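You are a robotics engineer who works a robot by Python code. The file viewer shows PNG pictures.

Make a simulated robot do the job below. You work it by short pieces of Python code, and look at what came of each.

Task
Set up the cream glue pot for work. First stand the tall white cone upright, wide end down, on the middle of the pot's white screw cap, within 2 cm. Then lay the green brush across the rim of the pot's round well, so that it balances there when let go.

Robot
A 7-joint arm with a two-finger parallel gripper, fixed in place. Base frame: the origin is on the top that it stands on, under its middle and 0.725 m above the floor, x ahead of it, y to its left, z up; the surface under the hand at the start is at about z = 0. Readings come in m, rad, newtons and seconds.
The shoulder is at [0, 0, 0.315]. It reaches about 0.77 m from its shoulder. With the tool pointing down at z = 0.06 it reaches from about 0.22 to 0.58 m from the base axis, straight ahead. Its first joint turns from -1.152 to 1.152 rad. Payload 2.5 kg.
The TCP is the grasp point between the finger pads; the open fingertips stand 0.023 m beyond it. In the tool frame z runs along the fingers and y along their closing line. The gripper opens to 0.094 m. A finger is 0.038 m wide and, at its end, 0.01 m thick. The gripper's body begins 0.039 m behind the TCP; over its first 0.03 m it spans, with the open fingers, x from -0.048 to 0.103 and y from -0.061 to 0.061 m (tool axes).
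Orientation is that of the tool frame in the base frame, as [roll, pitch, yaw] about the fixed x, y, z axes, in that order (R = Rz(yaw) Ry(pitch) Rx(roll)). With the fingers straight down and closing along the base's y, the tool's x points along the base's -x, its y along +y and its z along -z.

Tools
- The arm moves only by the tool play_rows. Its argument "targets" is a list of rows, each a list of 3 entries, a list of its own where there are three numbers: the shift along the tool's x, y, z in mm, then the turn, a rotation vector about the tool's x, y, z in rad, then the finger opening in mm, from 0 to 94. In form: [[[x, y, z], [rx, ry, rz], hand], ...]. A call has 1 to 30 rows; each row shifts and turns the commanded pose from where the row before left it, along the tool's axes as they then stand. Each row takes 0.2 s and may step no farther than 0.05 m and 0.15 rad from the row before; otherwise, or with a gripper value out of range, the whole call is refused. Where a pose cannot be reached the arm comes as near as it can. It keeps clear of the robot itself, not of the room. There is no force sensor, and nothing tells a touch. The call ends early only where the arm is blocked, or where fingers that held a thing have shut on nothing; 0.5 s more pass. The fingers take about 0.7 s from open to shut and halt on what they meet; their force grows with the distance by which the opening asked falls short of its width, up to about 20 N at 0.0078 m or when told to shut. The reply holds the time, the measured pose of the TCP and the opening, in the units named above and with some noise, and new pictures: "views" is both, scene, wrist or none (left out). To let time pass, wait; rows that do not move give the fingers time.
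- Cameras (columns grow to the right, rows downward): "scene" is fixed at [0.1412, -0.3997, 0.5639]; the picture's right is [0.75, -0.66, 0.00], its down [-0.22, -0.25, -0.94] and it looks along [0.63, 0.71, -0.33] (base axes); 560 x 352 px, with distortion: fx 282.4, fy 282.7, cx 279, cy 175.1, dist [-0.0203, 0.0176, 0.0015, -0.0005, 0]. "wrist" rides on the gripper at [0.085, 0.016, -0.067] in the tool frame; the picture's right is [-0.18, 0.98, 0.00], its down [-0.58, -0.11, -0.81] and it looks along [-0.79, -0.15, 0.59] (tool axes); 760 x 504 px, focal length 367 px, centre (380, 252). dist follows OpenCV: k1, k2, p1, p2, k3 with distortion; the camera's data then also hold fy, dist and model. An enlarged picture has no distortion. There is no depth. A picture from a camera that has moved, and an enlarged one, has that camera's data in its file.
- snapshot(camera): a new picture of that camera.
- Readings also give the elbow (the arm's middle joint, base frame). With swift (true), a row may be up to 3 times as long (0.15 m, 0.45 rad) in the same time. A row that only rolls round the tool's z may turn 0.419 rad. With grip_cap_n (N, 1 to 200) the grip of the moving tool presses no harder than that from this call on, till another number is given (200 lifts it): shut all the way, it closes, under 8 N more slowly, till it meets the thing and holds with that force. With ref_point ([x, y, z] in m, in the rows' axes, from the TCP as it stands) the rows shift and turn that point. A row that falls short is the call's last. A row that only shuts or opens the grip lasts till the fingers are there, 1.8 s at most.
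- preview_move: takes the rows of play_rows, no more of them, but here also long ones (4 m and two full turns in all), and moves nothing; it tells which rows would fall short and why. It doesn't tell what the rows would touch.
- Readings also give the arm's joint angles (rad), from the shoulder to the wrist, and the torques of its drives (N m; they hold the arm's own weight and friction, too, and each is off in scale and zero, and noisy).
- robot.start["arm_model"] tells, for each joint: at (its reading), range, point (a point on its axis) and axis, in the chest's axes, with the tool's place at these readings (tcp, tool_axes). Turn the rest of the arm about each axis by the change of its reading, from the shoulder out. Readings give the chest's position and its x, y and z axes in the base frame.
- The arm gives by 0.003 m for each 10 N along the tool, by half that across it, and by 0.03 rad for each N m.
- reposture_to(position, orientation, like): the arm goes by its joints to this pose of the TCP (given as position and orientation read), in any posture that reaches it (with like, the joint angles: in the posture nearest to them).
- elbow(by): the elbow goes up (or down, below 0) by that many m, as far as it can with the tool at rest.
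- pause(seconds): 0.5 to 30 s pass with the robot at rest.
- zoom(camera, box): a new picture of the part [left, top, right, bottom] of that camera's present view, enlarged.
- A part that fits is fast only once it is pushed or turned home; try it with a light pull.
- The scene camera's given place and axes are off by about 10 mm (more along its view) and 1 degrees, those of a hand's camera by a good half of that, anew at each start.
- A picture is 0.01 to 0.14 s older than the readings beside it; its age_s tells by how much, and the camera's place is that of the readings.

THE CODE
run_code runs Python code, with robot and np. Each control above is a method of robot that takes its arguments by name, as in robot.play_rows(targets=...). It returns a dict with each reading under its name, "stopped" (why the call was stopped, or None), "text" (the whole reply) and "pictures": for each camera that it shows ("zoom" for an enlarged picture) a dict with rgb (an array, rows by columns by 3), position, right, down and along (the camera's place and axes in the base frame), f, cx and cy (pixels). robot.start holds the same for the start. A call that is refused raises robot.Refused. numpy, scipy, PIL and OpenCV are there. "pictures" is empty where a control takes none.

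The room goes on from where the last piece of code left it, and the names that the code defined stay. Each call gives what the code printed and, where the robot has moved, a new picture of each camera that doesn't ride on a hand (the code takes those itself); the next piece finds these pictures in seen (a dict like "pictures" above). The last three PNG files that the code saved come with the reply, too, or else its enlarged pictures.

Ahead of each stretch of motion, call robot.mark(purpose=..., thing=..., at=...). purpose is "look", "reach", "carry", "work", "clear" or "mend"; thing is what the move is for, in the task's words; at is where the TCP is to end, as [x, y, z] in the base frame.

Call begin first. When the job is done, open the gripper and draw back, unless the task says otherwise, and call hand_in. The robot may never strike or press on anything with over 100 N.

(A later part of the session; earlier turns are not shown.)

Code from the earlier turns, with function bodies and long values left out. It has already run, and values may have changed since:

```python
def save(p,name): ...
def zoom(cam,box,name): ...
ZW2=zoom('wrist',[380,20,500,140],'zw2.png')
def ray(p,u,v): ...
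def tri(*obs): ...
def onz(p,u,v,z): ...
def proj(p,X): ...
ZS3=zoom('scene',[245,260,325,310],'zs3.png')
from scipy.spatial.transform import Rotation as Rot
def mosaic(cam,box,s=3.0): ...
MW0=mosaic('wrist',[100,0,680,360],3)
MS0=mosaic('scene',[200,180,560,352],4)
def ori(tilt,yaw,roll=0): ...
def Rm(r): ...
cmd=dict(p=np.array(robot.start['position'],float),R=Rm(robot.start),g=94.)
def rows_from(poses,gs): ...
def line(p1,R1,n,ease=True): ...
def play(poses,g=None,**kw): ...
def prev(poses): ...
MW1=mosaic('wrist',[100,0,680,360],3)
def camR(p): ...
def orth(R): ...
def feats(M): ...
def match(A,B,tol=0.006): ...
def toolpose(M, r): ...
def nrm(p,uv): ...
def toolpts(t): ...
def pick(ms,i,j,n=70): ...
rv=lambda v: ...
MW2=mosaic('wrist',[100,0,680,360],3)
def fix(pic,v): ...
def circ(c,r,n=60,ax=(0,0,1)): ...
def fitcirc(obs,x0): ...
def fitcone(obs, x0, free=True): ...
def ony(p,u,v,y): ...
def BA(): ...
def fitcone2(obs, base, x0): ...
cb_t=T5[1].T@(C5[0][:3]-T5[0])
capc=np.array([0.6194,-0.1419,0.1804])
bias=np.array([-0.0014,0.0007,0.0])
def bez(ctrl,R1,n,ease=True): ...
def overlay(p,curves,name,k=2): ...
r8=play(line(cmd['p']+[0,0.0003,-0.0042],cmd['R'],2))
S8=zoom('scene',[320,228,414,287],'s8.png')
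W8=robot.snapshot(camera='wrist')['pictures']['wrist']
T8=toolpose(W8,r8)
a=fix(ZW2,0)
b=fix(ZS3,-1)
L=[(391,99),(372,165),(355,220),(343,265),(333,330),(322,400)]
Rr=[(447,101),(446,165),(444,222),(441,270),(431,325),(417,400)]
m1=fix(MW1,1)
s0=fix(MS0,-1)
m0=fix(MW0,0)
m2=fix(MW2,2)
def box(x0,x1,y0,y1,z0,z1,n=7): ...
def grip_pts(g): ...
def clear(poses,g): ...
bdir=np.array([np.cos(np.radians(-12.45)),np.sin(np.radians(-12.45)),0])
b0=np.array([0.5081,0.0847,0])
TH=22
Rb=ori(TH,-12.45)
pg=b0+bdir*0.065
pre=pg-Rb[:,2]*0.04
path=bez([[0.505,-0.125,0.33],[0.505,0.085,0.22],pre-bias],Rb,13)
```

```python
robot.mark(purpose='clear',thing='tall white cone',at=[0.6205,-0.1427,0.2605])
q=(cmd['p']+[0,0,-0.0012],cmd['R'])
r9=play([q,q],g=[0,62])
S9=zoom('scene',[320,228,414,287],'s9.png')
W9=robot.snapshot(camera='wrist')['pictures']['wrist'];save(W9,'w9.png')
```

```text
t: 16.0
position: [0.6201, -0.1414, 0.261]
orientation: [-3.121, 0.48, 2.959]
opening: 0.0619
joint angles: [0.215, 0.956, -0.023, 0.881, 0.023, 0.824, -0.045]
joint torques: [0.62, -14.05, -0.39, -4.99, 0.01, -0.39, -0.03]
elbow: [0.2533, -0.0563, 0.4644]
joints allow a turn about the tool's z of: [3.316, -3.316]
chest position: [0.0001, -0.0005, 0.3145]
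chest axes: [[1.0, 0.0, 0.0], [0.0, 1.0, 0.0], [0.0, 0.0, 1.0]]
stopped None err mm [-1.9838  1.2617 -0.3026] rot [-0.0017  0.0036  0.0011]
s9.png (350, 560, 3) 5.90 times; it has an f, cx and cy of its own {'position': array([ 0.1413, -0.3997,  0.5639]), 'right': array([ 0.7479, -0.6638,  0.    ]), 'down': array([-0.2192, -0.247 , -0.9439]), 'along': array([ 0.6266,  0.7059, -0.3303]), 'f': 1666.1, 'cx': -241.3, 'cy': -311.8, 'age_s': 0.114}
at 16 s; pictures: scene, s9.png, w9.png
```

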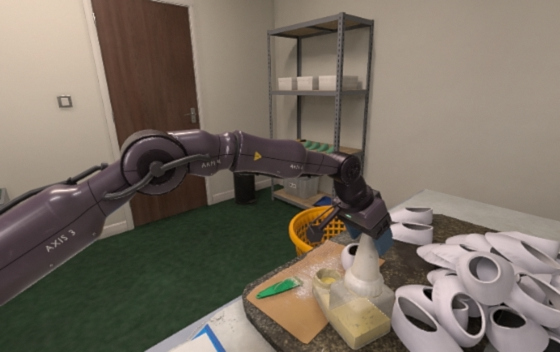

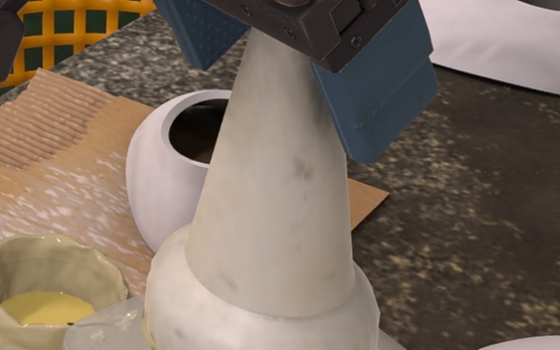

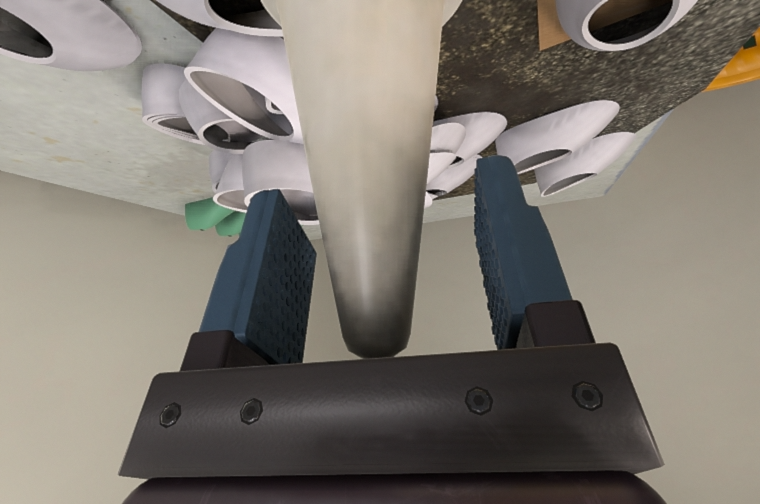

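```python
Z9=zoom('wrist',[200,0,560,370],'z9.png')
T9=toolpose(W9,r9)
S9b=zoom('scene',[320,228,414,287],'s9b.png')
C9=fitcone2([(fix(W9,T9),[(287,45),(305,152),(321,240),(339,325),(441,40),(435,100),(422,215),(413,310)]),(fix(S9,-1),[(238,80),(202,200),(347,170),(352,240)])],[(fix(S9,-1),[(186,258),(203,284),(240,307),(290,317),(325,313),(354,287)])],[0.62,-0.142,0.17,0,0,0.029]);print(C9)
```

```text
z9.png (504, 760, 3) 1.36 times; it has an f, cx and cy of its own {'position': array([ 0.5194, -0.1057,  0.2816]), 'right': array([0.3487, 0.9349, 0.0667]), 'down': array([ 0.1237, -0.1165,  0.9855]), 'along': array([ 0.929 , -0.3354, -0.1563]), 'f': 499.5, 'cx': 380.0, 'cy': 343.3, 'age_s': 0.139}
s9b.png (350, 560, 3) 5.90 times; it has an f, cx and cy of its own {'position': array([ 0.1413, -0.3997,  0.5639]), 'right': array([ 0.7479, -0.6638,  0.    ]), 'down': array([-0.2192, -0.247 , -0.9439]), 'along': array([ 0.6266,  0.7059, -0.3303]), 'f': 1666.1, 'cx': -241.3, 'cy': -311.8, 'age_s': 0.114}
(array([ 0.62  , -0.1434,  0.1709, -0.0054, -0.0247,  0.029 ]), np.float64(0.0006461991677219822))
at 16 s; pictures: z9.png, s9b.png
```

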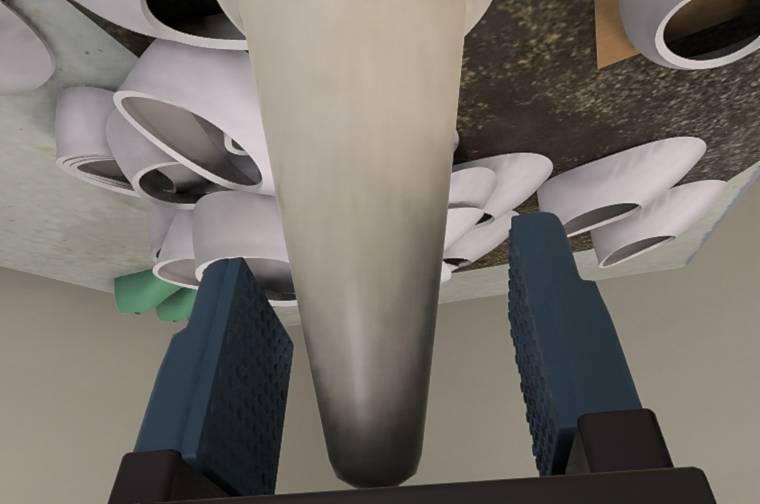

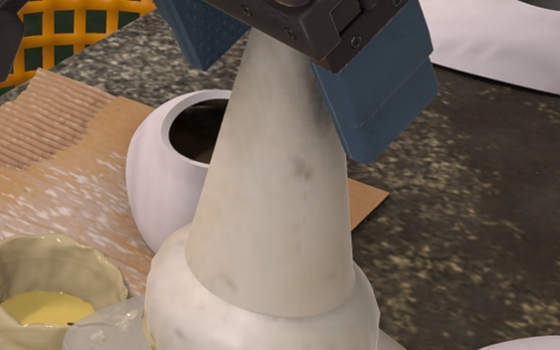

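```python
bias=np.array([-0.0018,0.0005,-0.0004])
path=bez([[0.505,-0.128,0.33],[0.505,0.085,0.22],pre-bias],Rb,13)
robot.mark(purpose='reach',thing='green brush',at=pg.tolist())
r10=play(path,g=[62]*8+[56]*5)
S10=zoom('scene',[235,248,329,307],'s10.png')
S10b=zoom('scene',[305,215,415,300],'s10b.png')
W10=robot.snapshot(camera='wrist')['pictures']['wrist']
Z10=zoom('wrist',[220,0,560,225],'z10.png')
```

```text
t: 19.1
position: [0.5591, 0.075, 0.0949]
orientation: [-3.138, 0.387, 2.922]
opening: 0.0562
joint angles: [-0.279, 1.04, -0.162, 1.319, -0.061, 0.438, 0.494]
joint torques: [0.49, -13.35, -1.15, -3.73, -0.03, -0.35, -0.04]
elbow: [0.2634, 0.0704, 0.4405]
joints allow a turn about the tool's z of: [3.142, -4.189]
chest position: [0.0001, -0.0005, 0.3145]
chest axes: [[1.0, 0.0, 0.0], [0.0, 1.0, 0.0], [0.0, 0.0, 1.0]]
stopped None err mm [0.3604 1.5828 0.6699] rot [ 0.0045 -0.003   0.0021]
s10.png (350, 560, 3) 5.91 times; it has an f, cx and cy of its own {'position': array([ 0.1413, -0.3996,  0.5639]), 'right': array([ 0.7479, -0.6638,  0.    ]), 'down': array([-0.2192, -0.247 , -0.9439]), 'along': array([ 0.6266,  0.7059, -0.3303]), 'f': 1668.4, 'cx': 261.9, 'cy': -430.3, 'age_s': 0.126}
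s10b.png (350, 560, 3) 4.10 times; it has an f, cx and cy of its own {'position': array([ 0.1413, -0.3996,  0.5639]), 'right': array([ 0.7479, -0.6638,  0.    ]), 'down': array([-0.2192, -0.247 , -0.9439]), 'along': array([ 0.6266,  0.7059, -0.3303]), 'f': 1158.3, 'cx': -53.8, 'cy': -163.4, 'age_s': 0.126}
z10.png (504, 760, 3) 2.24 times; it has an f, cx and cy of its own {'position': array([0.4616, 0.114 , 0.1252]), 'right': array([0.3837, 0.9212, 0.0652]), 'down': array([ 0.2051, -0.1537,  0.9666]), 'along': array([ 0.9005, -0.3575, -0.2478]), 'f': 819.7, 'cx': 357.6, 'cy': 563.3, 'age_s': 0.117}
at 19 s; pictures: scene, s10.png, s10b.png, z10.png
```

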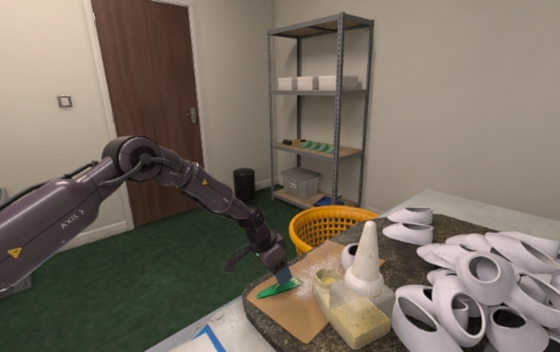

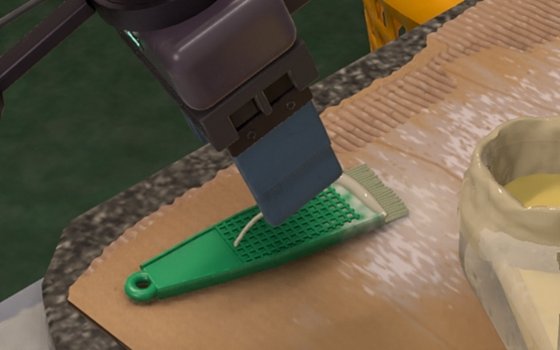

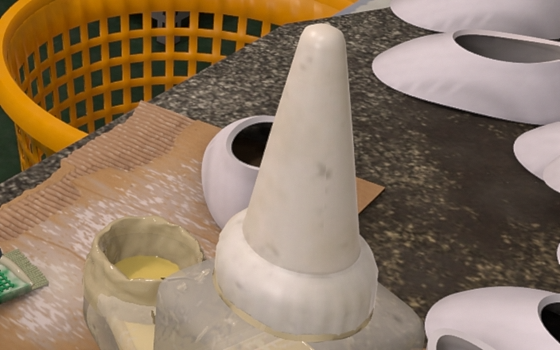

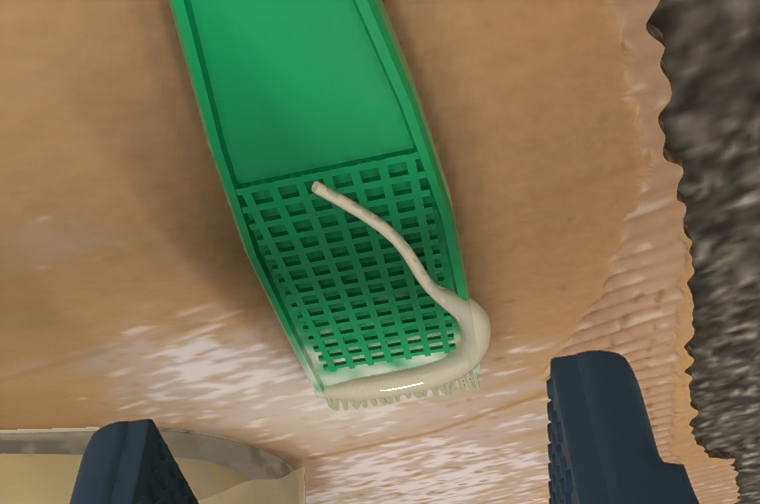

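```python
T10=toolpose(W10,r10);c=fix(Z10,T10);print(T10[0],cmd['p'])
for n,u,v,w in [('g-',(360,220),(216,227),(236,189)),('g+',(439,221),(182,184),(417,151)),('glue tip',(393,229),(207,205),(317,187)),('f-',(323,402),(383,170),(319,394)),('b-',(319,428),(411,168),(331,409)),('b+',(413,430),(360,109),(480,389))]:
    print(n,tri((a,*u),(b,*v),(c,*w)),tri((b,*v),(c,*w)),tri((a,*u),(c,*w)))
nb=np.cross([0,0,1],bdir)
for uv in [(170,2),(200,100),(226,190),(250,255),(285,325),(316,388),(378,2),(412,90),(432,150),(454,225),(467,295),(490,335)]:
    q=onz(c,*uv,0.0335)-b0;print(uv,round(q@bdir,4),round(q@nb,4))
fing=lambda T,y:T[0]+np.array([[.019,y,-.03],[.019,y,.023],[-.019,y,.023],[-.019,y,-.03]])@T[1].T
overlay(fix(S10,-1),[fing(T10,-0.028),fing(T10,-0.038)],'o10.png')
print(onz(fix(MW0,0),1088,46,0.0276))
```

```text
[0.5593 0.0749 0.0952] [0.5587 0.0734 0.0942]
g- (array([0.545 , 0.0631, 0.034 ]), [0.0006, 0.0009, 0.0013]) (array([0.5453, 0.0634, 0.034 ]), [0.0011, 0.0011]) (array([0.5453, 0.0632, 0.0344]), [0.0009, 0.0009])
g+ (array([0.5506, 0.0901, 0.034 ]), [0.0004, 0.0008, 0.0011]) (array([0.5508, 0.0903, 0.0339]), [0.0009, 0.0009]) (array([0.5502, 0.0902, 0.0351]), [0.0007, 0.0007])
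glue tip (array([0.5501, 0.0742, 0.0344]), [0.0005, 0.001, 0.0012]) (array([0.5502, 0.0745, 0.0343]), [0.001, 0.001]) (array([0.5503, 0.0743, 0.0348]), [0.0008, 0.0008])
f- (array([0.614 , 0.0436, 0.0337]), [0.0005, 0.0009, 0.001]) (array([0.614 , 0.044 , 0.0336]), [0.0009, 0.0009]) (array([0.6144, 0.0436, 0.0339]), [0.0007, 0.0007])
b- (array([0.6269, 0.0406, 0.0308]), [0.0004, 0.002, 0.0017]) (array([0.6266, 0.0408, 0.0308]), [0.0018, 0.0018]) (array([0.6269, 0.041 , 0.0321]), [0.0007, 0.0007])
b+ (array([0.6342, 0.0772, 0.0324]), [0.0003, 0.0007, 0.0008]) (array([0.6343, 0.0774, 0.0323]), [0.0007, 0.0007]) (array([0.6341, 0.0773, 0.0329]), [0.0005, 0.0005])
(170, 2) 0.0117 -0.01
(200, 100) 0.0257 -0.0119
(226, 190) 0.0428 -0.0144
(250, 255) 0.0591 -0.0159
(285, 325) 0.0825 -0.0163
(316, 388) 0.1111 -0.0169
(378, 2) 0.0175 0.0133
(412, 90) 0.0312 0.0156
(432, 150) 0.0427 0.0171
(454, 225) 0.0607 0.0189
(467, 295) 0.0823 0.0198
(490, 335) 0.0988 0.0236
[0.4784 0.1042 0.0276]
at 19 s; pictures: o10.png
```

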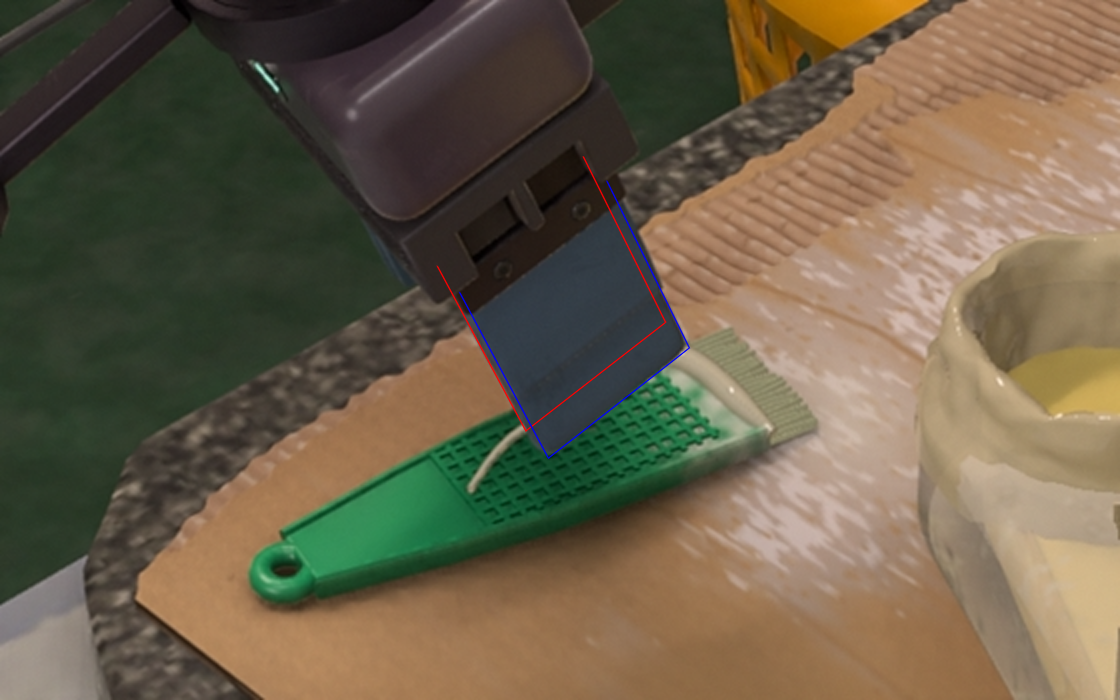

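```python
pg=b0+bdir*0.067+nb*0.0003;pg[2]=0.0561
robot.mark(purpose='reach',thing='green brush',at=pg.tolist())
r11=play(line(pg,Rb,4))
S11=zoom('scene',[235,258,329,317],'s11.png')
Z11=zoom('wrist',[220,0,560,240],'z11.png')
T11=toolpose(Z11,r11);print(T11[0],fing(T11,-0.028)[1],fing(T11,0.028)[1])
```

```text
t: 20.2
position: [0.572, 0.0722, 0.0576]
orientation: [-3.138, 0.388, 2.922]
opening: 0.0562
joint angles: [-0.257, 1.169, -0.154, 1.197, -0.056, 0.429, 0.489]
joint torques: [1.15, -13.52, -0.98, -3.42, -0.06, -0.35, -0.06]
elbow: [0.2776, 0.0693, 0.4069]
joints allow a turn about the tool's z of: [3.142, -4.014]
chest position: [0.0001, -0.0005, 0.3145]
chest axes: [[1.0, 0.0, 0.0], [0.0, 1.0, 0.0], [0.0, 0.0, 1.0]]
stopped None err mm [-1.5891  1.6514  1.5   ] rot [ 0.0045 -0.004   0.0021]
s11.png (350, 560, 3) 5.91 times; it has an f, cx and cy of its own {'position': array([ 0.1413, -0.3997,  0.5639]), 'right': array([ 0.7479, -0.6638,  0.    ]), 'down': array([-0.2192, -0.247 , -0.9439]), 'along': array([ 0.6266,  0.7059, -0.3302]), 'f': 1668.4, 'cx': 261.7, 'cy': -489.3, 'age_s': 0.107}
z11.png (504, 760, 3) 2.10 times; it has an f, cx and cy of its own {'position': array([0.4743, 0.1106, 0.086 ]), 'right': array([0.3823, 0.9214, 0.0697]), 'down': array([ 0.2039, -0.1576,  0.9662]), 'along': array([ 0.9012, -0.3552, -0.2481]), 'f': 770.1, 'cx': 359.0, 'cy': 529.2, 'age_s': 0.115}
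[0.5722 0.072  0.0569] [0.5574 0.0465 0.0285] [0.5696 0.1012 0.0284]
at 21 s; pictures: scene, s11.png, z11.png
```

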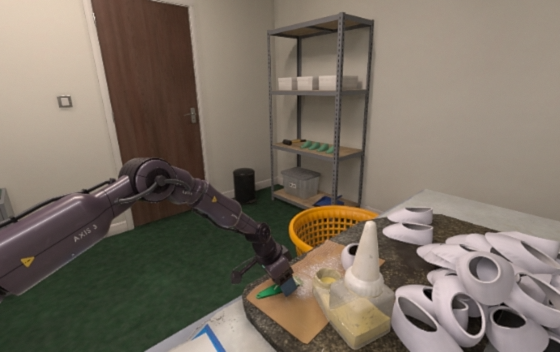

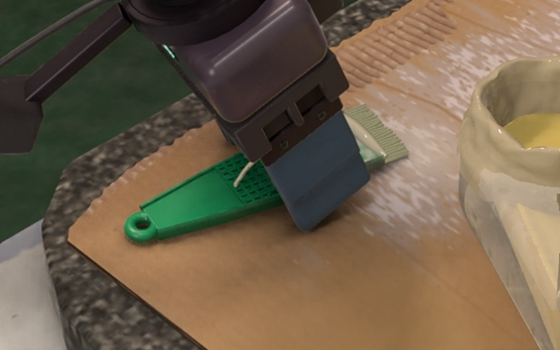

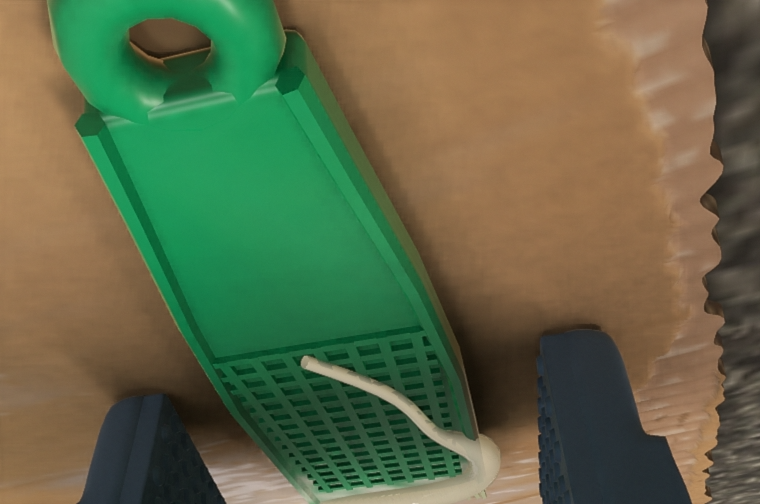

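```python
r12=play([(cmd['p'],cmd['R'])],g=0,grip_cap_n=14)
Z12=zoom('wrist',[200,0,600,265],'z12.png')
S12=zoom('scene',[235,258,329,317],'s12.png')
```

```text
t: 24.3
position: [0.5717, 0.0723, 0.0576]
orientation: [3.14, 0.387, 2.918]
opening: 0.0346
joint angles: [-0.255, 1.169, -0.152, 1.199, -0.054, 0.428, 0.489]
joint torques: [0.77, -13.93, -1.03, -3.57, -0.06, -0.28, -0.07]
elbow: [0.2815, 0.0674, 0.4087]
joints allow a turn about the tool's z of: [3.142, -4.014]
chest position: [0.0001, -0.0005, 0.3145]
chest axes: [[1.0, 0.0, 0.0], [0.0, 1.0, 0.0], [0.0, 0.0, 1.0]]
stopped None err mm [-1.8891  1.7514  1.5   ] rot [ 0.0008 -0.003   0.0058]
z12.png (504, 760, 3) 1.90 times; it has an f, cx and cy of its own {'position': array([0.4741, 0.1108, 0.0862]), 'right': array([0.3833, 0.9209, 0.0707]), 'down': array([ 0.2047, -0.1594,  0.9657]), 'along': array([ 0.9006, -0.3557, -0.2497]), 'f': 696.8, 'cx': 342.0, 'cy': 478.8, 'age_s': 0.125}
s12.png (350, 560, 3) 5.91 times; it has an f, cx and cy of its own {'position': array([ 0.1413, -0.3997,  0.5639]), 'right': array([ 0.7479, -0.6638,  0.    ]), 'down': array([-0.2192, -0.247 , -0.9439]), 'along': array([ 0.6266,  0.7059, -0.3303]), 'f': 1668.4, 'cx': 261.7, 'cy': -489.3, 'age_s': 0.134}
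at 24 s; pictures: scene, z12.png, s12.png
```

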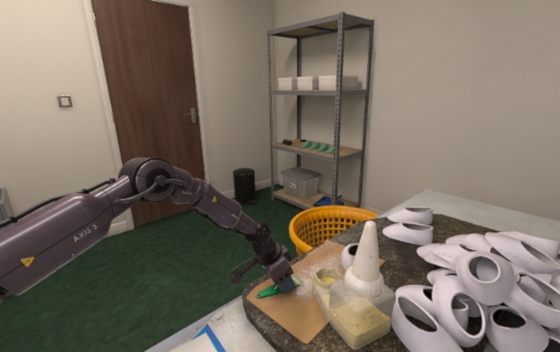

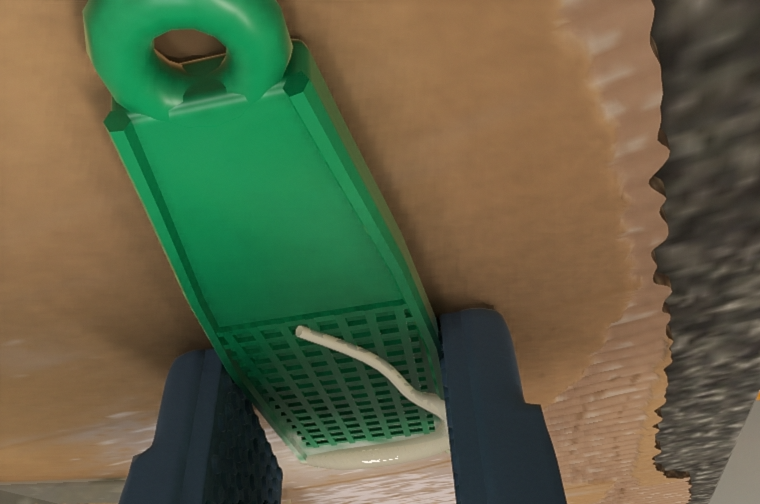

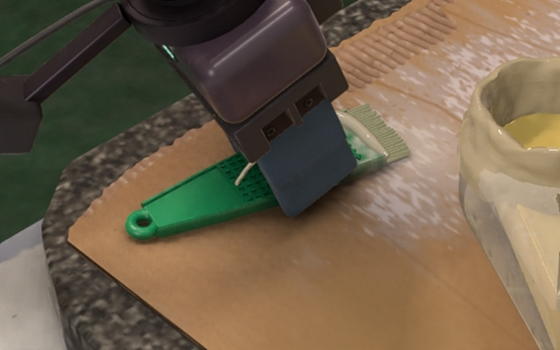

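```python
T12=toolpose(Z12,r12)
well=np.array([0.6475,-0.0262,0.083])
pl=well+0.002*bdir+[0,0,0.0293];hov=pl+[0.0015,0,0.018]
s=cmd['p'].copy()
path=bez([s+[0,0,0.085],s+[0,0,0.11],hov+[-0.01,0.01,0.025],hov],Rb,11)
for p,_ in path: print(p,round((p-well)@nb,3),round(p[2]-0.0293-0.086,3))
ok=all(((p-well)@nb>0.066) or (p[2]-0.0293-0.086>0.006) for p,_ in path);print(ok)
if ok:
    robot.mark(purpose='carry',thing='green brush',at=pl.tolist())
    r13=play(path)
    Z13=zoom('wrist',[200,0,600,265],'z13.png')
    S13=zoom('scene',[280,240,374,299],'s13.png')
    W13=robot.snapshot(camera='wrist')['pictures']['wrist'];save(W13,'w13.png')
```

```text
[0.5736 0.0705 0.0662] 0.079 -0.049
[0.5737 0.0704 0.0813] 0.078 -0.034
[0.5745 0.0694 0.1001] 0.078 -0.015
[0.5773 0.0658 0.1212] 0.075 0.006
[0.5854 0.0554 0.1399] 0.066 0.025
[0.5986 0.0384 0.1494] 0.053 0.034
[0.6129 0.0202 0.1511] 0.038 0.036
[0.6262 0.0034 0.1487] 0.024 0.033
[ 0.6376 -0.0108  0.1438] 0.013 0.029
[ 0.6462 -0.0212  0.1373] 0.005 0.022
[ 0.651  -0.0266  0.1303] 0.0 0.015
True
t: 26.1
position: [0.612, 0.019, 0.152]
orientation: [-3.141, 0.382, 2.918]
opening: 0.0147
joint angles: [-0.105, 1.079, -0.094, 1.005, -0.042, 0.695, 0.326]
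joint torques: [0.59, -14.56, -0.66, -4.26, -0.03, -0.19, -0.05]
elbow: [0.2775, 0.0269, 0.4355]
joints allow a turn about the tool's z of: [3.142, -3.665]
chest position: [0.0001, -0.0005, 0.3145]
chest axes: [[1.0, 0.0, 0.0], [0.0, 1.0, 0.0], [0.0, 0.0, 1.0]]
stopped in row 8: the held thing left the tool; the commanded pose is now the measured one
stopped stopped in row 8: the held thing left the tool; the commanded pose is now the measured one err mm [-38.953   45.6312  21.7   ] rot [0.0029 0.002  0.0058]
z13.png (504, 760, 3) 1.90 times; it has an f, cx and cy of its own {'position': array([0.5155, 0.0581, 0.1825]), 'right': array([0.3836, 0.9209, 0.0691]), 'down': array([ 0.2097, -0.1598,  0.9646]), 'along': array([ 0.8994, -0.3555, -0.2544]), 'f': 696.8, 'cx': 342.0, 'cy': 478.8, 'age_s': 0.121}
s13.png (350, 560, 3) 5.91 times; it has an f, cx and cy of its own {'position': array([ 0.1413, -0.3997,  0.5639]), 'right': array([ 0.7479, -0.6638,  0.    ]), 'down': array([-0.2192, -0.247 , -0.9439]), 'along': array([ 0.6266,  0.7059, -0.3303]), 'f': 1668.4, 'cx': -4.8, 'cy': -383.2, 'age_s': 0.13}
at 27 s; pictures: scene, z13.png, s13.png, w13.png
```

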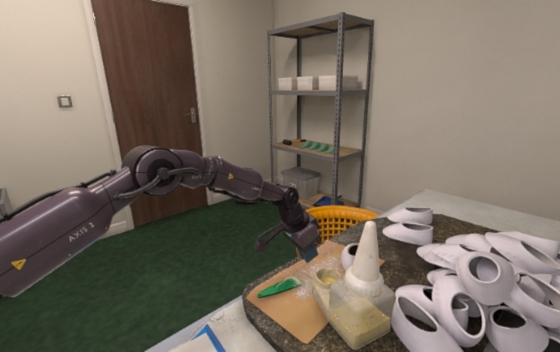

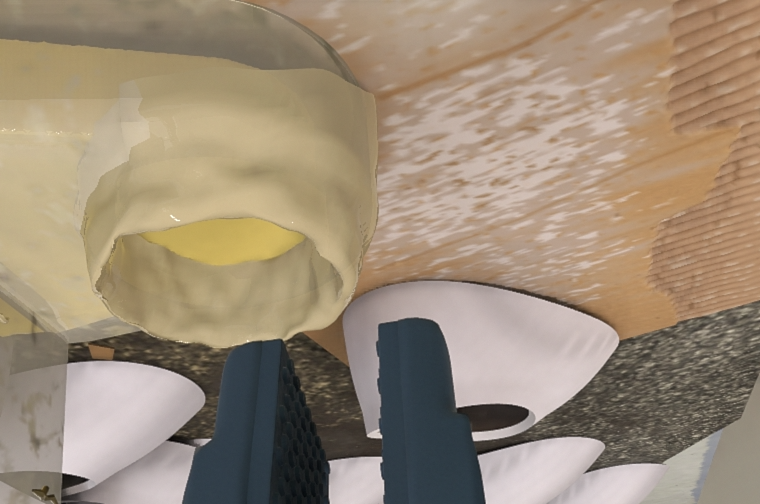

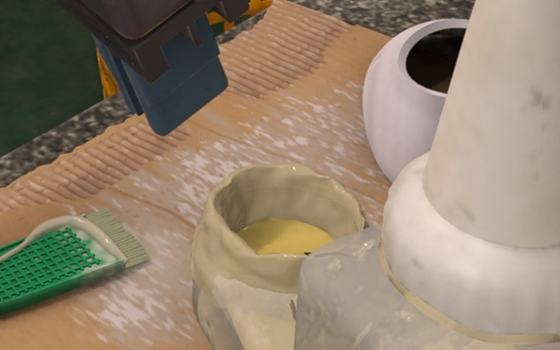

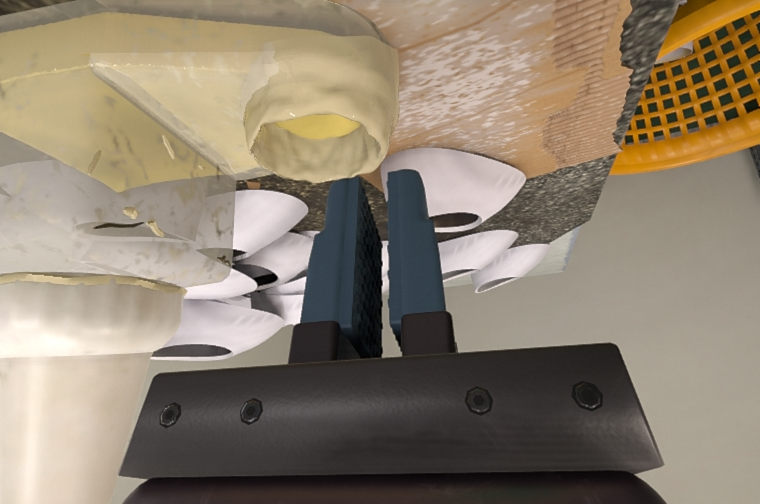

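```python
cmd['p']=np.array(r13['position'],float);cmd['R']=Rm(r13)
T13=toolpose(W13,r13)
S14=zoom('scene',[245,260,325,310],'s14.png')
ZF2=zoom('wrist',[290,155,440,255],'zf2.png')
for th in (4,6,8,10,12,14):
    best=None
    for x in np.arange(0.60,0.66,0.004):
        t=robot.preview_move(targets=rows_from([(np.array([x,-0.02,0.125]),ori(th,-12.45)),(np.array([x,-0.02,0.108]),ori(th,-12.45))],[15,15]))['text']
        if 'every row' in t: best=x
        else: break
    print(th,best,t[:200])
overlay(fix(Z13,T13),[circ(well,0.031),circ(well+[0,0,0.003],0.031)],'o13.png')
```

```text
s14.png (350, 560, 3) 6.98 times; it has an f, cx and cy of its own {'position': array([ 0.1413, -0.3997,  0.5639]), 'right': array([ 0.7479, -0.6638,  0.    ]), 'down': array([-0.2192, -0.247 , -0.9439]), 'along': array([ 0.6266,  0.7059, -0.3303]), 'f': 1971.2, 'cx': 237.7, 'cy': -592.3, 'age_s': 0.13}
zf2.png (504, 760, 3) 5.04 times; it has an f, cx and cy of its own {'position': array([0.5158, 0.058 , 0.1829]), 'right': array([0.3834, 0.9209, 0.0693]), 'down': array([ 0.2097, -0.1599,  0.9646]), 'along': array([ 0.8995, -0.3553, -0.2544]), 'f': 1848.3, 'cx': 455.6, 'cy': 488.9, 'age_s': 0.121}
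4 0.612 would fall short: row 2 (row 2: the arm is stretched; short by 0.01 m and 0.0 rad; no clear posture reaches the last pose from here; it does with the tool turned by [0.279, -0.436, 0.017] rad about th
6 0.62 would fall short: row 1, 2 (row 1: the arm is stretched; short by 0.006 m and 0.035 rad; no clear posture reaches the last pose from here; it does with the tool turned by [0.279, -0.436, 0.035] rad ab
8 0.624 would fall short: row 1, 2 (row 1: the arm is stretched; short by 0.003 m and 0.017 rad; no clear posture reaches the last pose from here; it does with the tool turned by [0.279, -0.436, 0.052] rad ab
10 0.628 would fall short: row 2 (row 2: the arm is stretched; short by 0.009 m and 0.0 rad; no clear posture reaches the last pose from here; it does with the tool turned by [0.279, -0.436, 0.07] rad about th
12 0.636 would fall short: row 1, 2 (row 1: the arm is stretched; short by 0.004 m and 0.017 rad; no clear posture reaches the last pose from here; it does with the tool turned by [0.279, -0.436, 0.07] rad abo
14 0.64 would fall short: row 1, 2 (row 1: the arm is stretched; short by 0.004 m and 0.0 rad; no clear posture reaches the last pose from here; it does with the tool turned by [0.279, -0.436, 0.087] rad abou
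at 27 s; pictures: scene, s14.png, zf2.png, o13.png
```

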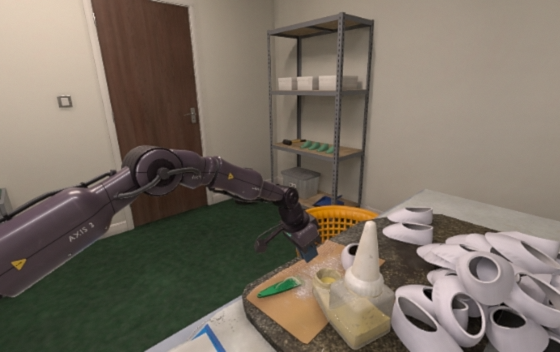

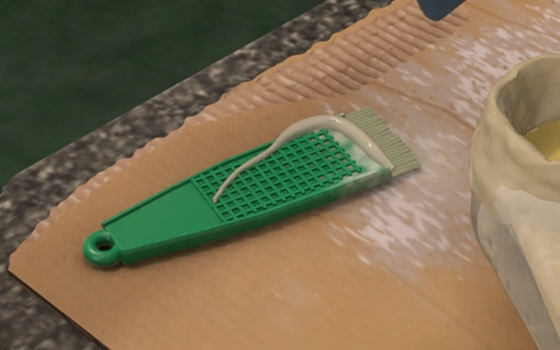

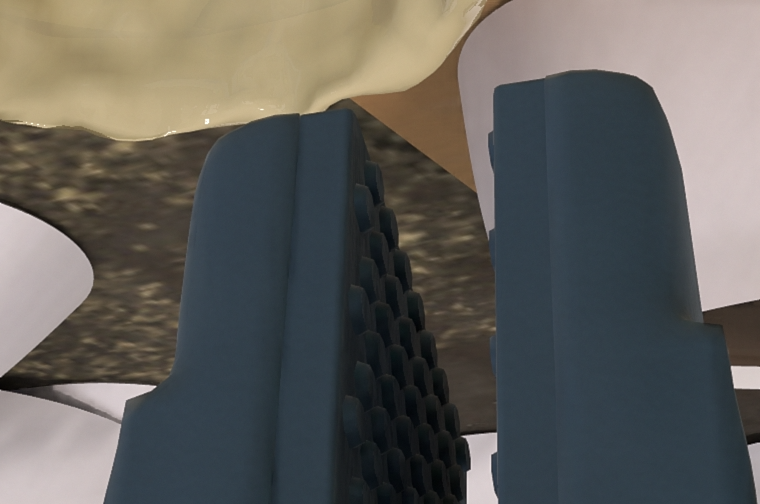

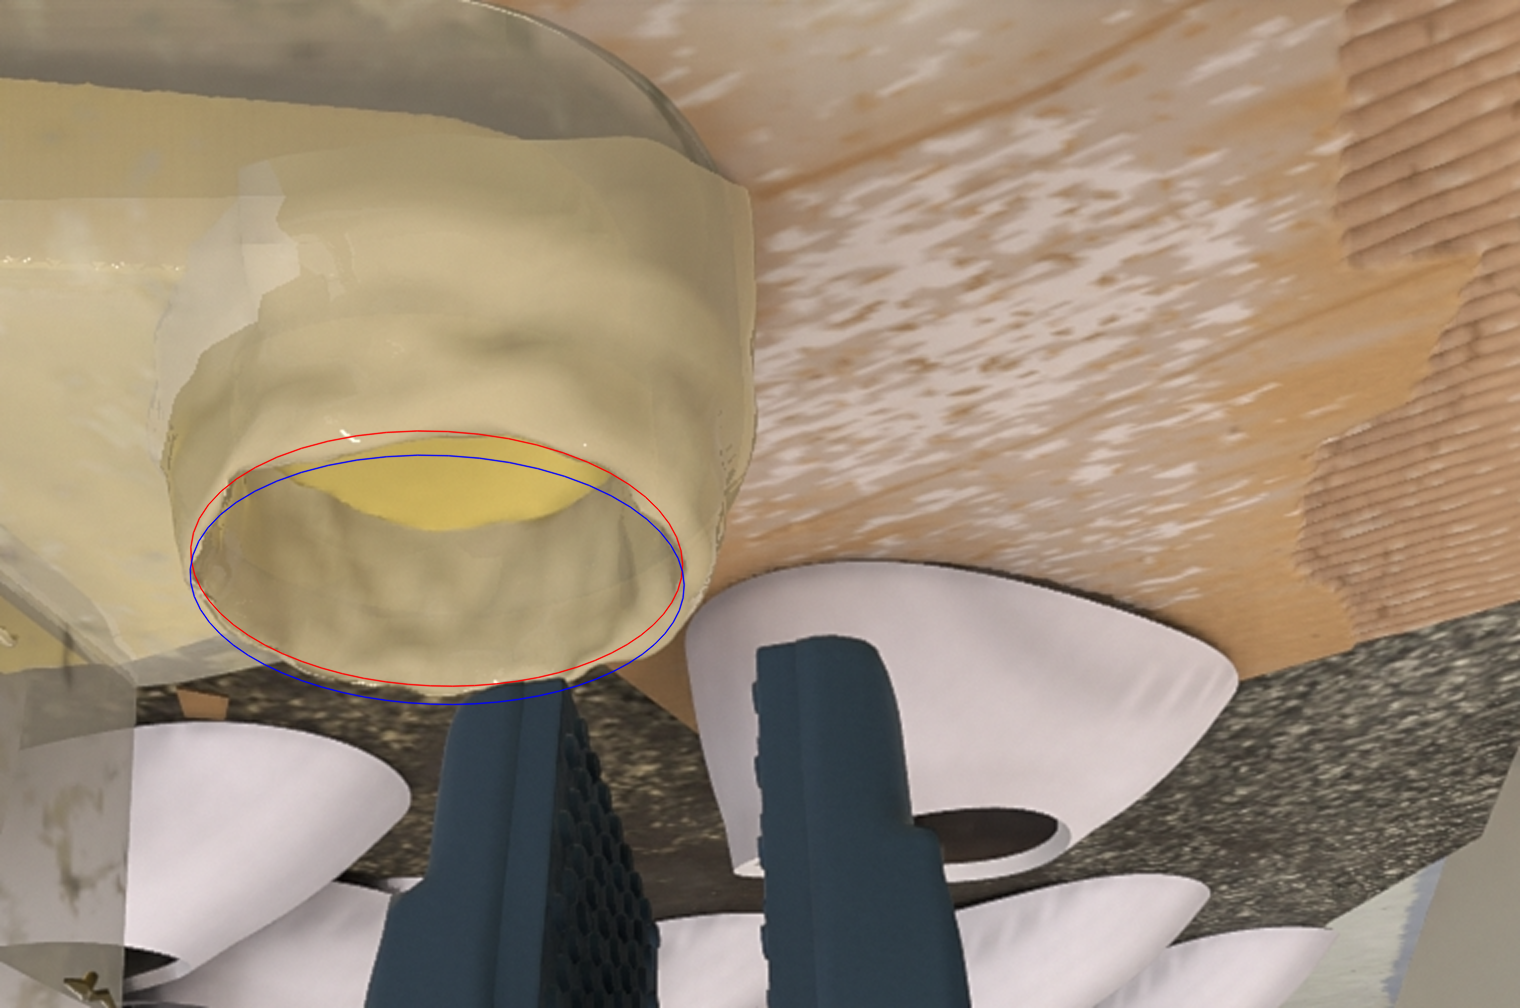

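```python
b2=fix(S14,-1)
old=[((96,253),0.0307),((207,205),0.0342),((383,170),0.0336),((113,258),0.0341),((182,184),0.0337)]
new=[(103,249),(216,201),(391,168),(121,253),(190,180)]
D=np.array([onz(b2,*n,z)-onz(b,*o,z) for (o,z),n in zip(old,new)]);print(D@bdir,D@nb)
b1=b0+D.mean(0)
Rg=ori(0,-12.7)
pg=b1+bdir*0.050+nb*0.0002;pg[2]=0.0500;print(pg)
robot.mark(purpose='mend',thing='green brush',at=pg.tolist())
path=bez([pg+[0,0,0.11],pg+[0,0,0.06],pg],Rg,10)
r15=play(path,g=[28,42,54]+[54]*7)
S15=zoom('scene',[235,258,329,317],'s15.png')
Z15=zoom('wrist',[200,0,600,265],'z15.png')
T15=toolpose(Z15,r15);print(T15[0],fing(T15,-0.027)[1:3],fing(T15,0.027)[1:3])
```

```text
[0.0031 0.004  0.0033 0.0037 0.0037] [ 0.0006  0.0002 -0.0006  0.0009  0.0005]
[0.5605 0.0737 0.05  ]
t: 29.0
position: [0.5604, 0.0753, 0.0511]
orientation: [3.14, -0.002, 2.919]
opening: 0.0534
joint angles: [-0.138, 1.332, -0.017, 0.803, 0.023, 1.007, 0.346]
joint torques: [0.89, -11.96, -0.19, -3.69, 0.09, -0.14, -0.06]
elbow: [0.2932, 0.0374, 0.3568]
joints allow a turn about the tool's z of: [2.967, -3.665]
chest position: [0.0001, -0.0005, 0.3145]
chest axes: [[1.0, 0.0, 0.0001], [0.0, 1.0, 0.0], [-0.0001, 0.0, 1.0]]
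stopped None err mm [-0.1271  1.6465  1.1   ] rot [-0.0016  0.002   0.0009]
s15.png (350, 560, 3) 5.91 times; it has an f, cx and cy of its own {'position': array([ 0.1413, -0.3997,  0.5639]), 'right': array([ 0.7479, -0.6638,  0.    ]), 'down': array([-0.2192, -0.247 , -0.9439]), 'along': array([ 0.6266,  0.7059, -0.3302]), 'f': 1668.4, 'cx': 261.7, 'cy': -489.3, 'age_s': 0.109}
z15.png (504, 760, 3) 1.90 times; it has an f, cx and cy of its own {'position': array([0.4818, 0.1083, 0.118 ]), 'right': array([0.3977, 0.9175, 0.0016]), 'down': array([ 0.5436, -0.2372,  0.8051]), 'along': array([ 0.7391, -0.3194, -0.5931]), 'f': 696.8, 'cx': 342.0, 'cy': 478.8, 'age_s': 0.133}
[0.5608 0.0744 0.051 ] [[0.5363 0.0523 0.028 ]
 [0.5733 0.0439 0.0279]] [[0.5482 0.105  0.028 ]
 [0.5853 0.0966 0.028 ]]
at 29 s; pictures: scene, s15.png, z15.png
```

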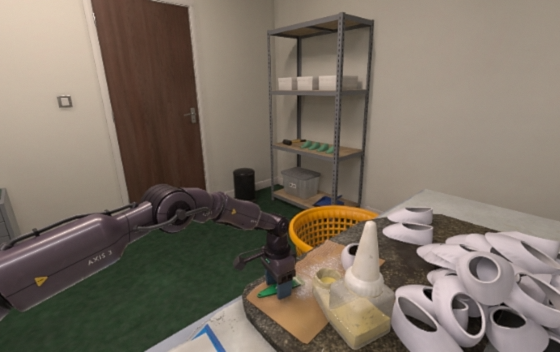

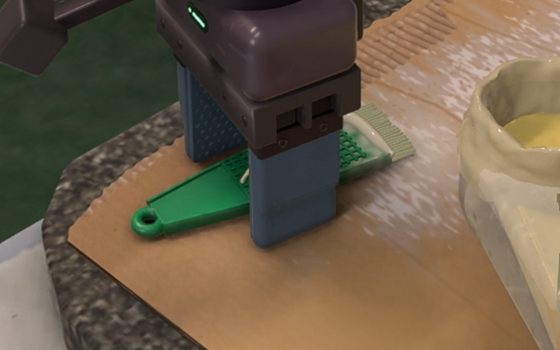

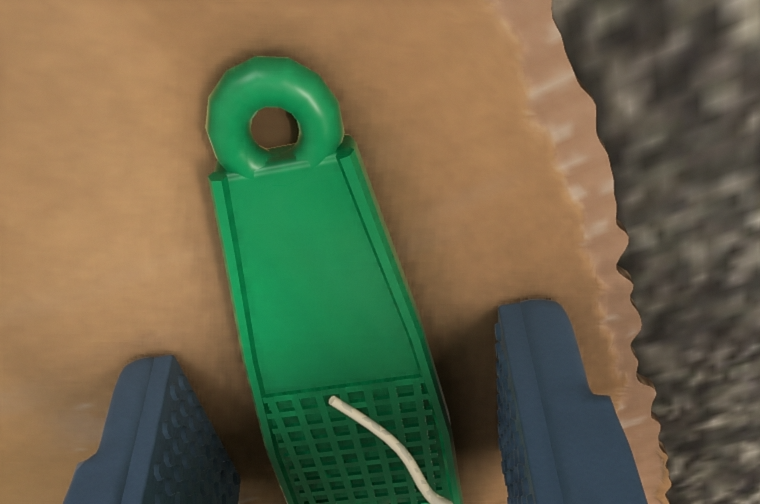

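```python
r16=play([(cmd['p'],cmd['R'])],g=0,grip_cap_n=9)
Z16=zoom('wrist',[200,0,600,265],'z16.png')
if 0.030<r16['opening']<0.0385:
    robot.mark(purpose='carry',thing='green brush',at=[0.631,-0.0226,0.11])
    r17=play(line(cmd['p']+[0,0,0.022],cmd['R'],3))
    Z17=zoom('wrist',[200,0,600,265],'z17.png')
    S17=zoom('scene',[235,250,329,309],'s17.png')
```

```text
t: 30.4
position: [0.5613, 0.0742, 0.0513]
orientation: [-3.141, -0.001, 2.919]
opening: 0.0351
joint angles: [-0.138, 1.333, -0.019, 0.801, 0.021, 1.009, 0.346]
joint torques: [0.72, -11.63, -0.16, -3.51, 0.07, -0.3, -0.06]
elbow: [0.2932, 0.0374, 0.3568]
joints allow a turn about the tool's z of: [2.967, -3.665]
chest position: [0.0001, -0.0005, 0.3145]
chest axes: [[1.0, 0.0, 0.0001], [0.0, 1.0, 0.0], [-0.0001, 0.0, 1.0]]
stopped None err mm [0.7729 0.5465 1.3   ] rot [0.0006 0.001  0.0009]
z16.png (504, 760, 3) 1.90 times; it has an f, cx and cy of its own {'position': array([0.4821, 0.1078, 0.1178]), 'right': array([0.3977, 0.9175, 0.0005]), 'down': array([ 0.5429, -0.2358,  0.806 ]), 'along': array([ 0.7397, -0.3203, -0.5919]), 'f': 696.8, 'cx': 342.0, 'cy': 478.8, 'age_s': 0.114}
t: 31.4
position: [0.5617, 0.0734, 0.0718]
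orientation: [-3.141, -0.001, 2.919]
opening: 0.0351
joint angles: [-0.138, 1.281, -0.019, 0.831, 0.021, 1.03, 0.346]
joint torques: [1.0, -14.32, -0.34, -4.24, 0.01, 0.06, -0.07]
elbow: [0.291, 0.0386, 0.3741]
joints allow a turn about the tool's z of: [2.967, -3.665]
chest position: [0.0001, -0.0005, 0.3145]
chest axes: [[1.0, 0.0, 0.0], [0.0, 1.0, 0.0], [0.0, 0.0, 1.0]]
stopped None err mm [ 1.1729 -0.2535 -0.2   ] rot [0.0006 0.001  0.0009]
z17.png (504, 760, 3) 1.90 times; it has an f, cx and cy of its own {'position': array([0.4823, 0.1086, 0.1397]), 'right': array([ 0.3975,  0.9176, -0.0017]), 'down': array([ 0.544 , -0.2342,  0.8057]), 'along': array([ 0.7389, -0.3212, -0.5923]), 'f': 696.8, 'cx': 342.0, 'cy': 478.8, 'age_s': 0.112}
s17.png (350, 560, 3) 5.92 times; it has an f, cx and cy of its own {'position': array([ 0.1413, -0.3997,  0.5639]), 'right': array([ 0.7479, -0.6638,  0.    ]), 'down': array([-0.2192, -0.247 , -0.9439]), 'along': array([ 0.6266,  0.7059, -0.3303]), 'f': 1670.7, 'cx': 261.8, 'cy': -442.9, 'age_s': 0.121}
at 31 s; pictures: scene, z16.png, z17.png, s17.png
```

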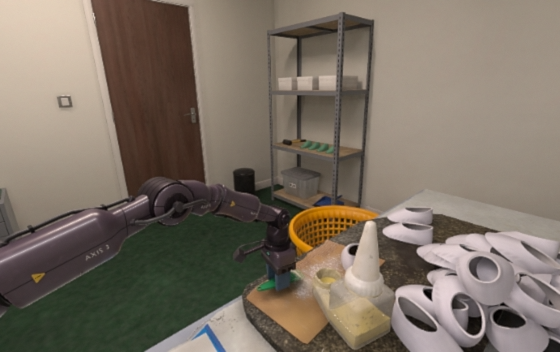

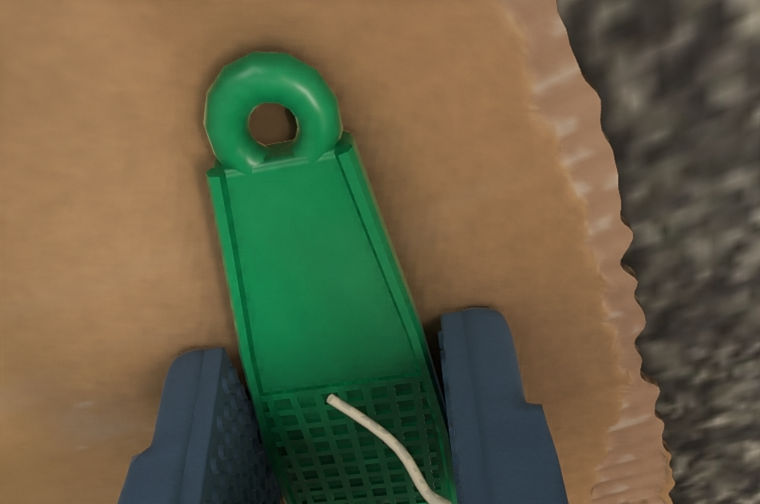

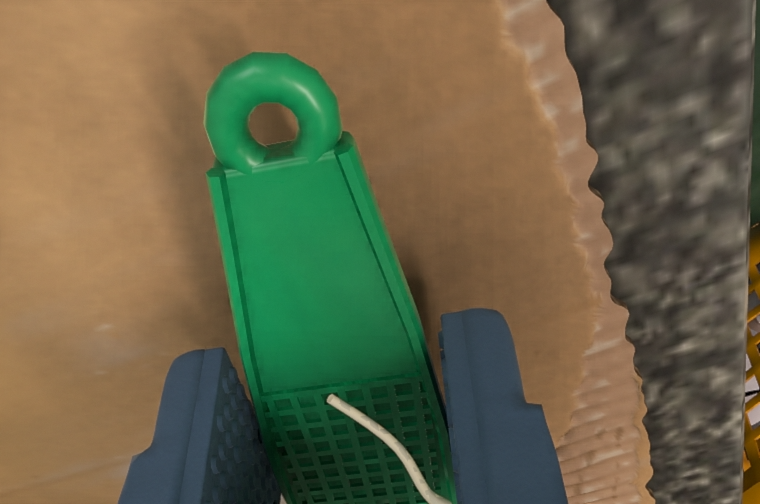

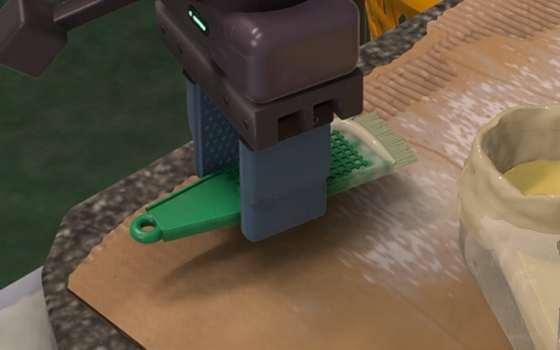

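```python
well=np.array([0.6478,-0.0256,0.084])
Rp=ori(10.3,-12.7)
pl=well-0.021*bdir+[0,0,0.0256];hov=pl+[0,0,0.009]
s=cmd['p'].copy()
path=bez([s+[0,0,0.06],s+[0,0,0.08],hov+[-0.025,0.018,0.03],hov],Rp,11)
for p,_ in path: print(p,round((p-well)@nb,3),round(p[2]-0.026-0.086,3))
ok=all(((p-well)@nb>0.066) or (p[2]-0.026-0.086>0.005) for p,_ in path);print(ok,clear(path,35))
t=robot.preview_move(targets=rows_from(path+[(pl,Rp)],[0]*12))['text'];print(t)
if ok and 'every row' in t:
    robot.mark(purpose='carry',thing='green brush',at=pl.tolist())
    r18=play(path)
    Z18=zoom('wrist',[170,0,630,330],'z18.png')
    S18=zoom('scene',[280,245,374,304],'s18.png')
    T18=toolpose(Z18,r18);print(T18[0])
```

```text
[0.5605 0.0736 0.0807] 0.078 -0.031
[0.5607 0.0734 0.0936] 0.078 -0.018
[0.5616 0.0718 0.1097] 0.076 -0.002
[0.5651 0.0656 0.1266] 0.071 0.015
[0.5733 0.0517 0.1379] 0.059 0.026
[0.5838 0.0346 0.1414] 0.045 0.029
[0.5946 0.018  0.1402] 0.031 0.028
[0.6051 0.0033 0.1362] 0.019 0.024
[ 0.6145 -0.0086  0.1305] 0.009 0.019
[ 0.6222 -0.0167  0.1241] 0.003 0.012
[ 0.6273 -0.0211  0.1186] 0.0 0.007
True [np.float64(0.086), np.float64(0.086), np.float64(0.084), np.float64(0.079), np.float64(0.069), np.float64(0.056), np.float64(0.042), np.float64(0.029), np.float64(0.018), np.float64(0.011), np.float64(0.008)]
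every row is in reach
t: 34.2
position: [0.6289, -0.0219, 0.118]
orientation: [3.14, 0.178, 2.92]
opening: 0.0351
joint angles: [0.019, 1.438, -0.037, 0.361, 0.003, 1.168, 0.201]
joint torques: [0.24, -15.39, -0.51, -4.86, -0.06, -0.07, 0.01]
elbow: [0.3005, -0.0107, 0.3273]
joints allow a turn about the tool's z of: [2.793, -3.316]
chest position: [0.0001, -0.0005, 0.3145]
chest axes: [[1.0, 0.0, 0.0], [0.0, 1.0, 0.0], [0.0, 0.0, 1.0]]
stopped None err mm [ 1.6062 -0.8273 -0.6   ] rot [-0.0016  0.0018 -0.0001]
z18.png (504, 760, 3) 1.53 times; it has an f, cx and cy of its own {'position': array([0.5388, 0.0163, 0.1681]), 'right': array([0.3923, 0.9193, 0.0343]), 'down': array([ 0.3962, -0.2026,  0.8955]), 'along': array([ 0.8302, -0.3377, -0.4436]), 'f': 560.1, 'cx': 349.5, 'cy': 384.9, 'age_s': 0.124}
s18.png (350, 560, 3) 5.90 times; it has an f, cx and cy of its own {'position': array([ 0.1413, -0.3997,  0.5639]), 'right': array([ 0.7479, -0.6638,  0.    ]), 'down': array([-0.2192, -0.247 , -0.9439]), 'along': array([ 0.6266,  0.7059, -0.3303]), 'f': 1666.1, 'cx': -4.4, 'cy': -412.0, 'age_s': 0.133}
[ 0.6287 -0.0212  0.1175]
at 34 s; pictures: scene, z18.png, s18.png
```

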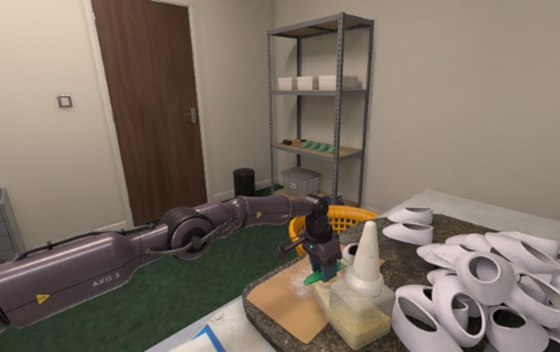

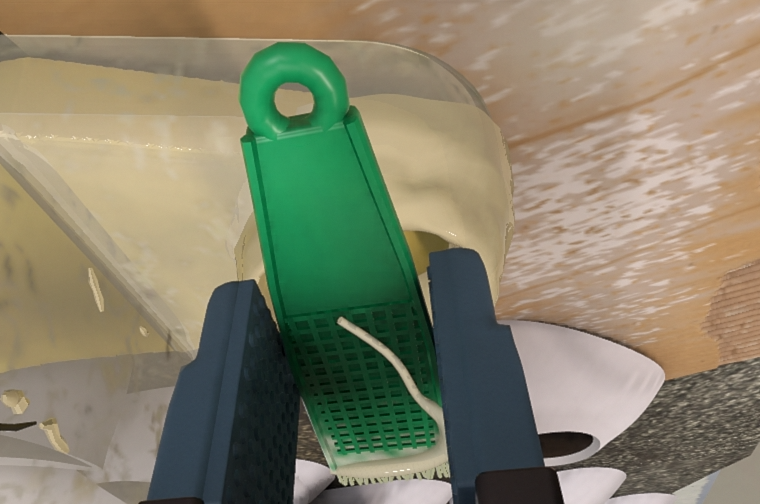

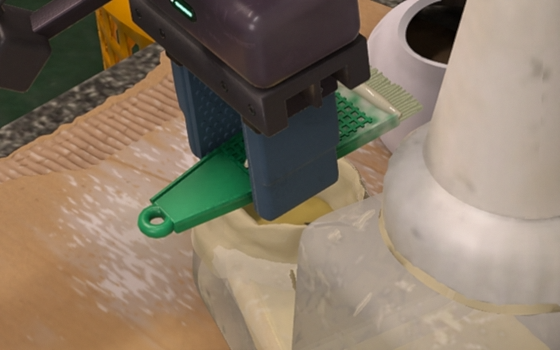

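```python
tgt=cmd['p']+[-0.0004,0.0003,-0.0098]
print(robot.preview_move(targets=rows_from([(tgt,Rp)],[0]))['text'])
r19=play(line(tgt,Rp,3))
Z19=zoom('wrist',[170,0,630,330],'z19.png')
S19=zoom('scene',[280,245,374,304],'s19.png')
T19=toolpose(Z19,r19);print(T19[0])
overlay(fix(Z19,T19),[circ(well,0.031)],'o19.png')
```

```text
every row is in reach
t: 35.1
position: [0.6266, -0.0212, 0.1085]
orientation: [3.14, 0.178, 2.92]
opening: 0.0351
joint angles: [0.017, 1.443, -0.037, 0.38, 0.003, 1.143, 0.201]
joint torques: [0.98, -15.61, -0.3, -4.6, -0.02, -0.19, -0.07]
elbow: [0.3007, -0.0052, 0.3275]
joints allow a turn about the tool's z of: [2.793, -3.316]
chest position: [0.0001, -0.0005, 0.3145]
chest axes: [[1.0, 0.0, 0.0], [0.0, 1.0, 0.0], [0.0, 0.0, 1.0]]
stopped None err mm [-0.2938 -0.4273 -0.3   ] rot [-0.0016  0.0018 -0.0001]
z19.png (504, 760, 3) 1.53 times; it has an f, cx and cy of its own {'position': array([0.538 , 0.0163, 0.1605]), 'right': array([0.3919, 0.9193, 0.0351]), 'down': array([ 0.3937, -0.2021,  0.8967]), 'along': array([ 0.8316, -0.3377, -0.4411]), 'f': 560.1, 'cx': 349.5, 'cy': 384.9, 'age_s': 0.123}
s19.png (350, 560, 3) 5.90 times; it has an f, cx and cy of its own {'position': array([ 0.1413, -0.3997,  0.5639]), 'right': array([ 0.7479, -0.6638,  0.    ]), 'down': array([-0.2192, -0.247 , -0.9439]), 'along': array([ 0.6266,  0.7059, -0.3303]), 'f': 1666.1, 'cx': -4.4, 'cy': -412.0, 'age_s': 0.131}
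[ 0.6273 -0.0209  0.1091]
at 35 s; pictures: scene, z19.png, s19.png, o19.png
```

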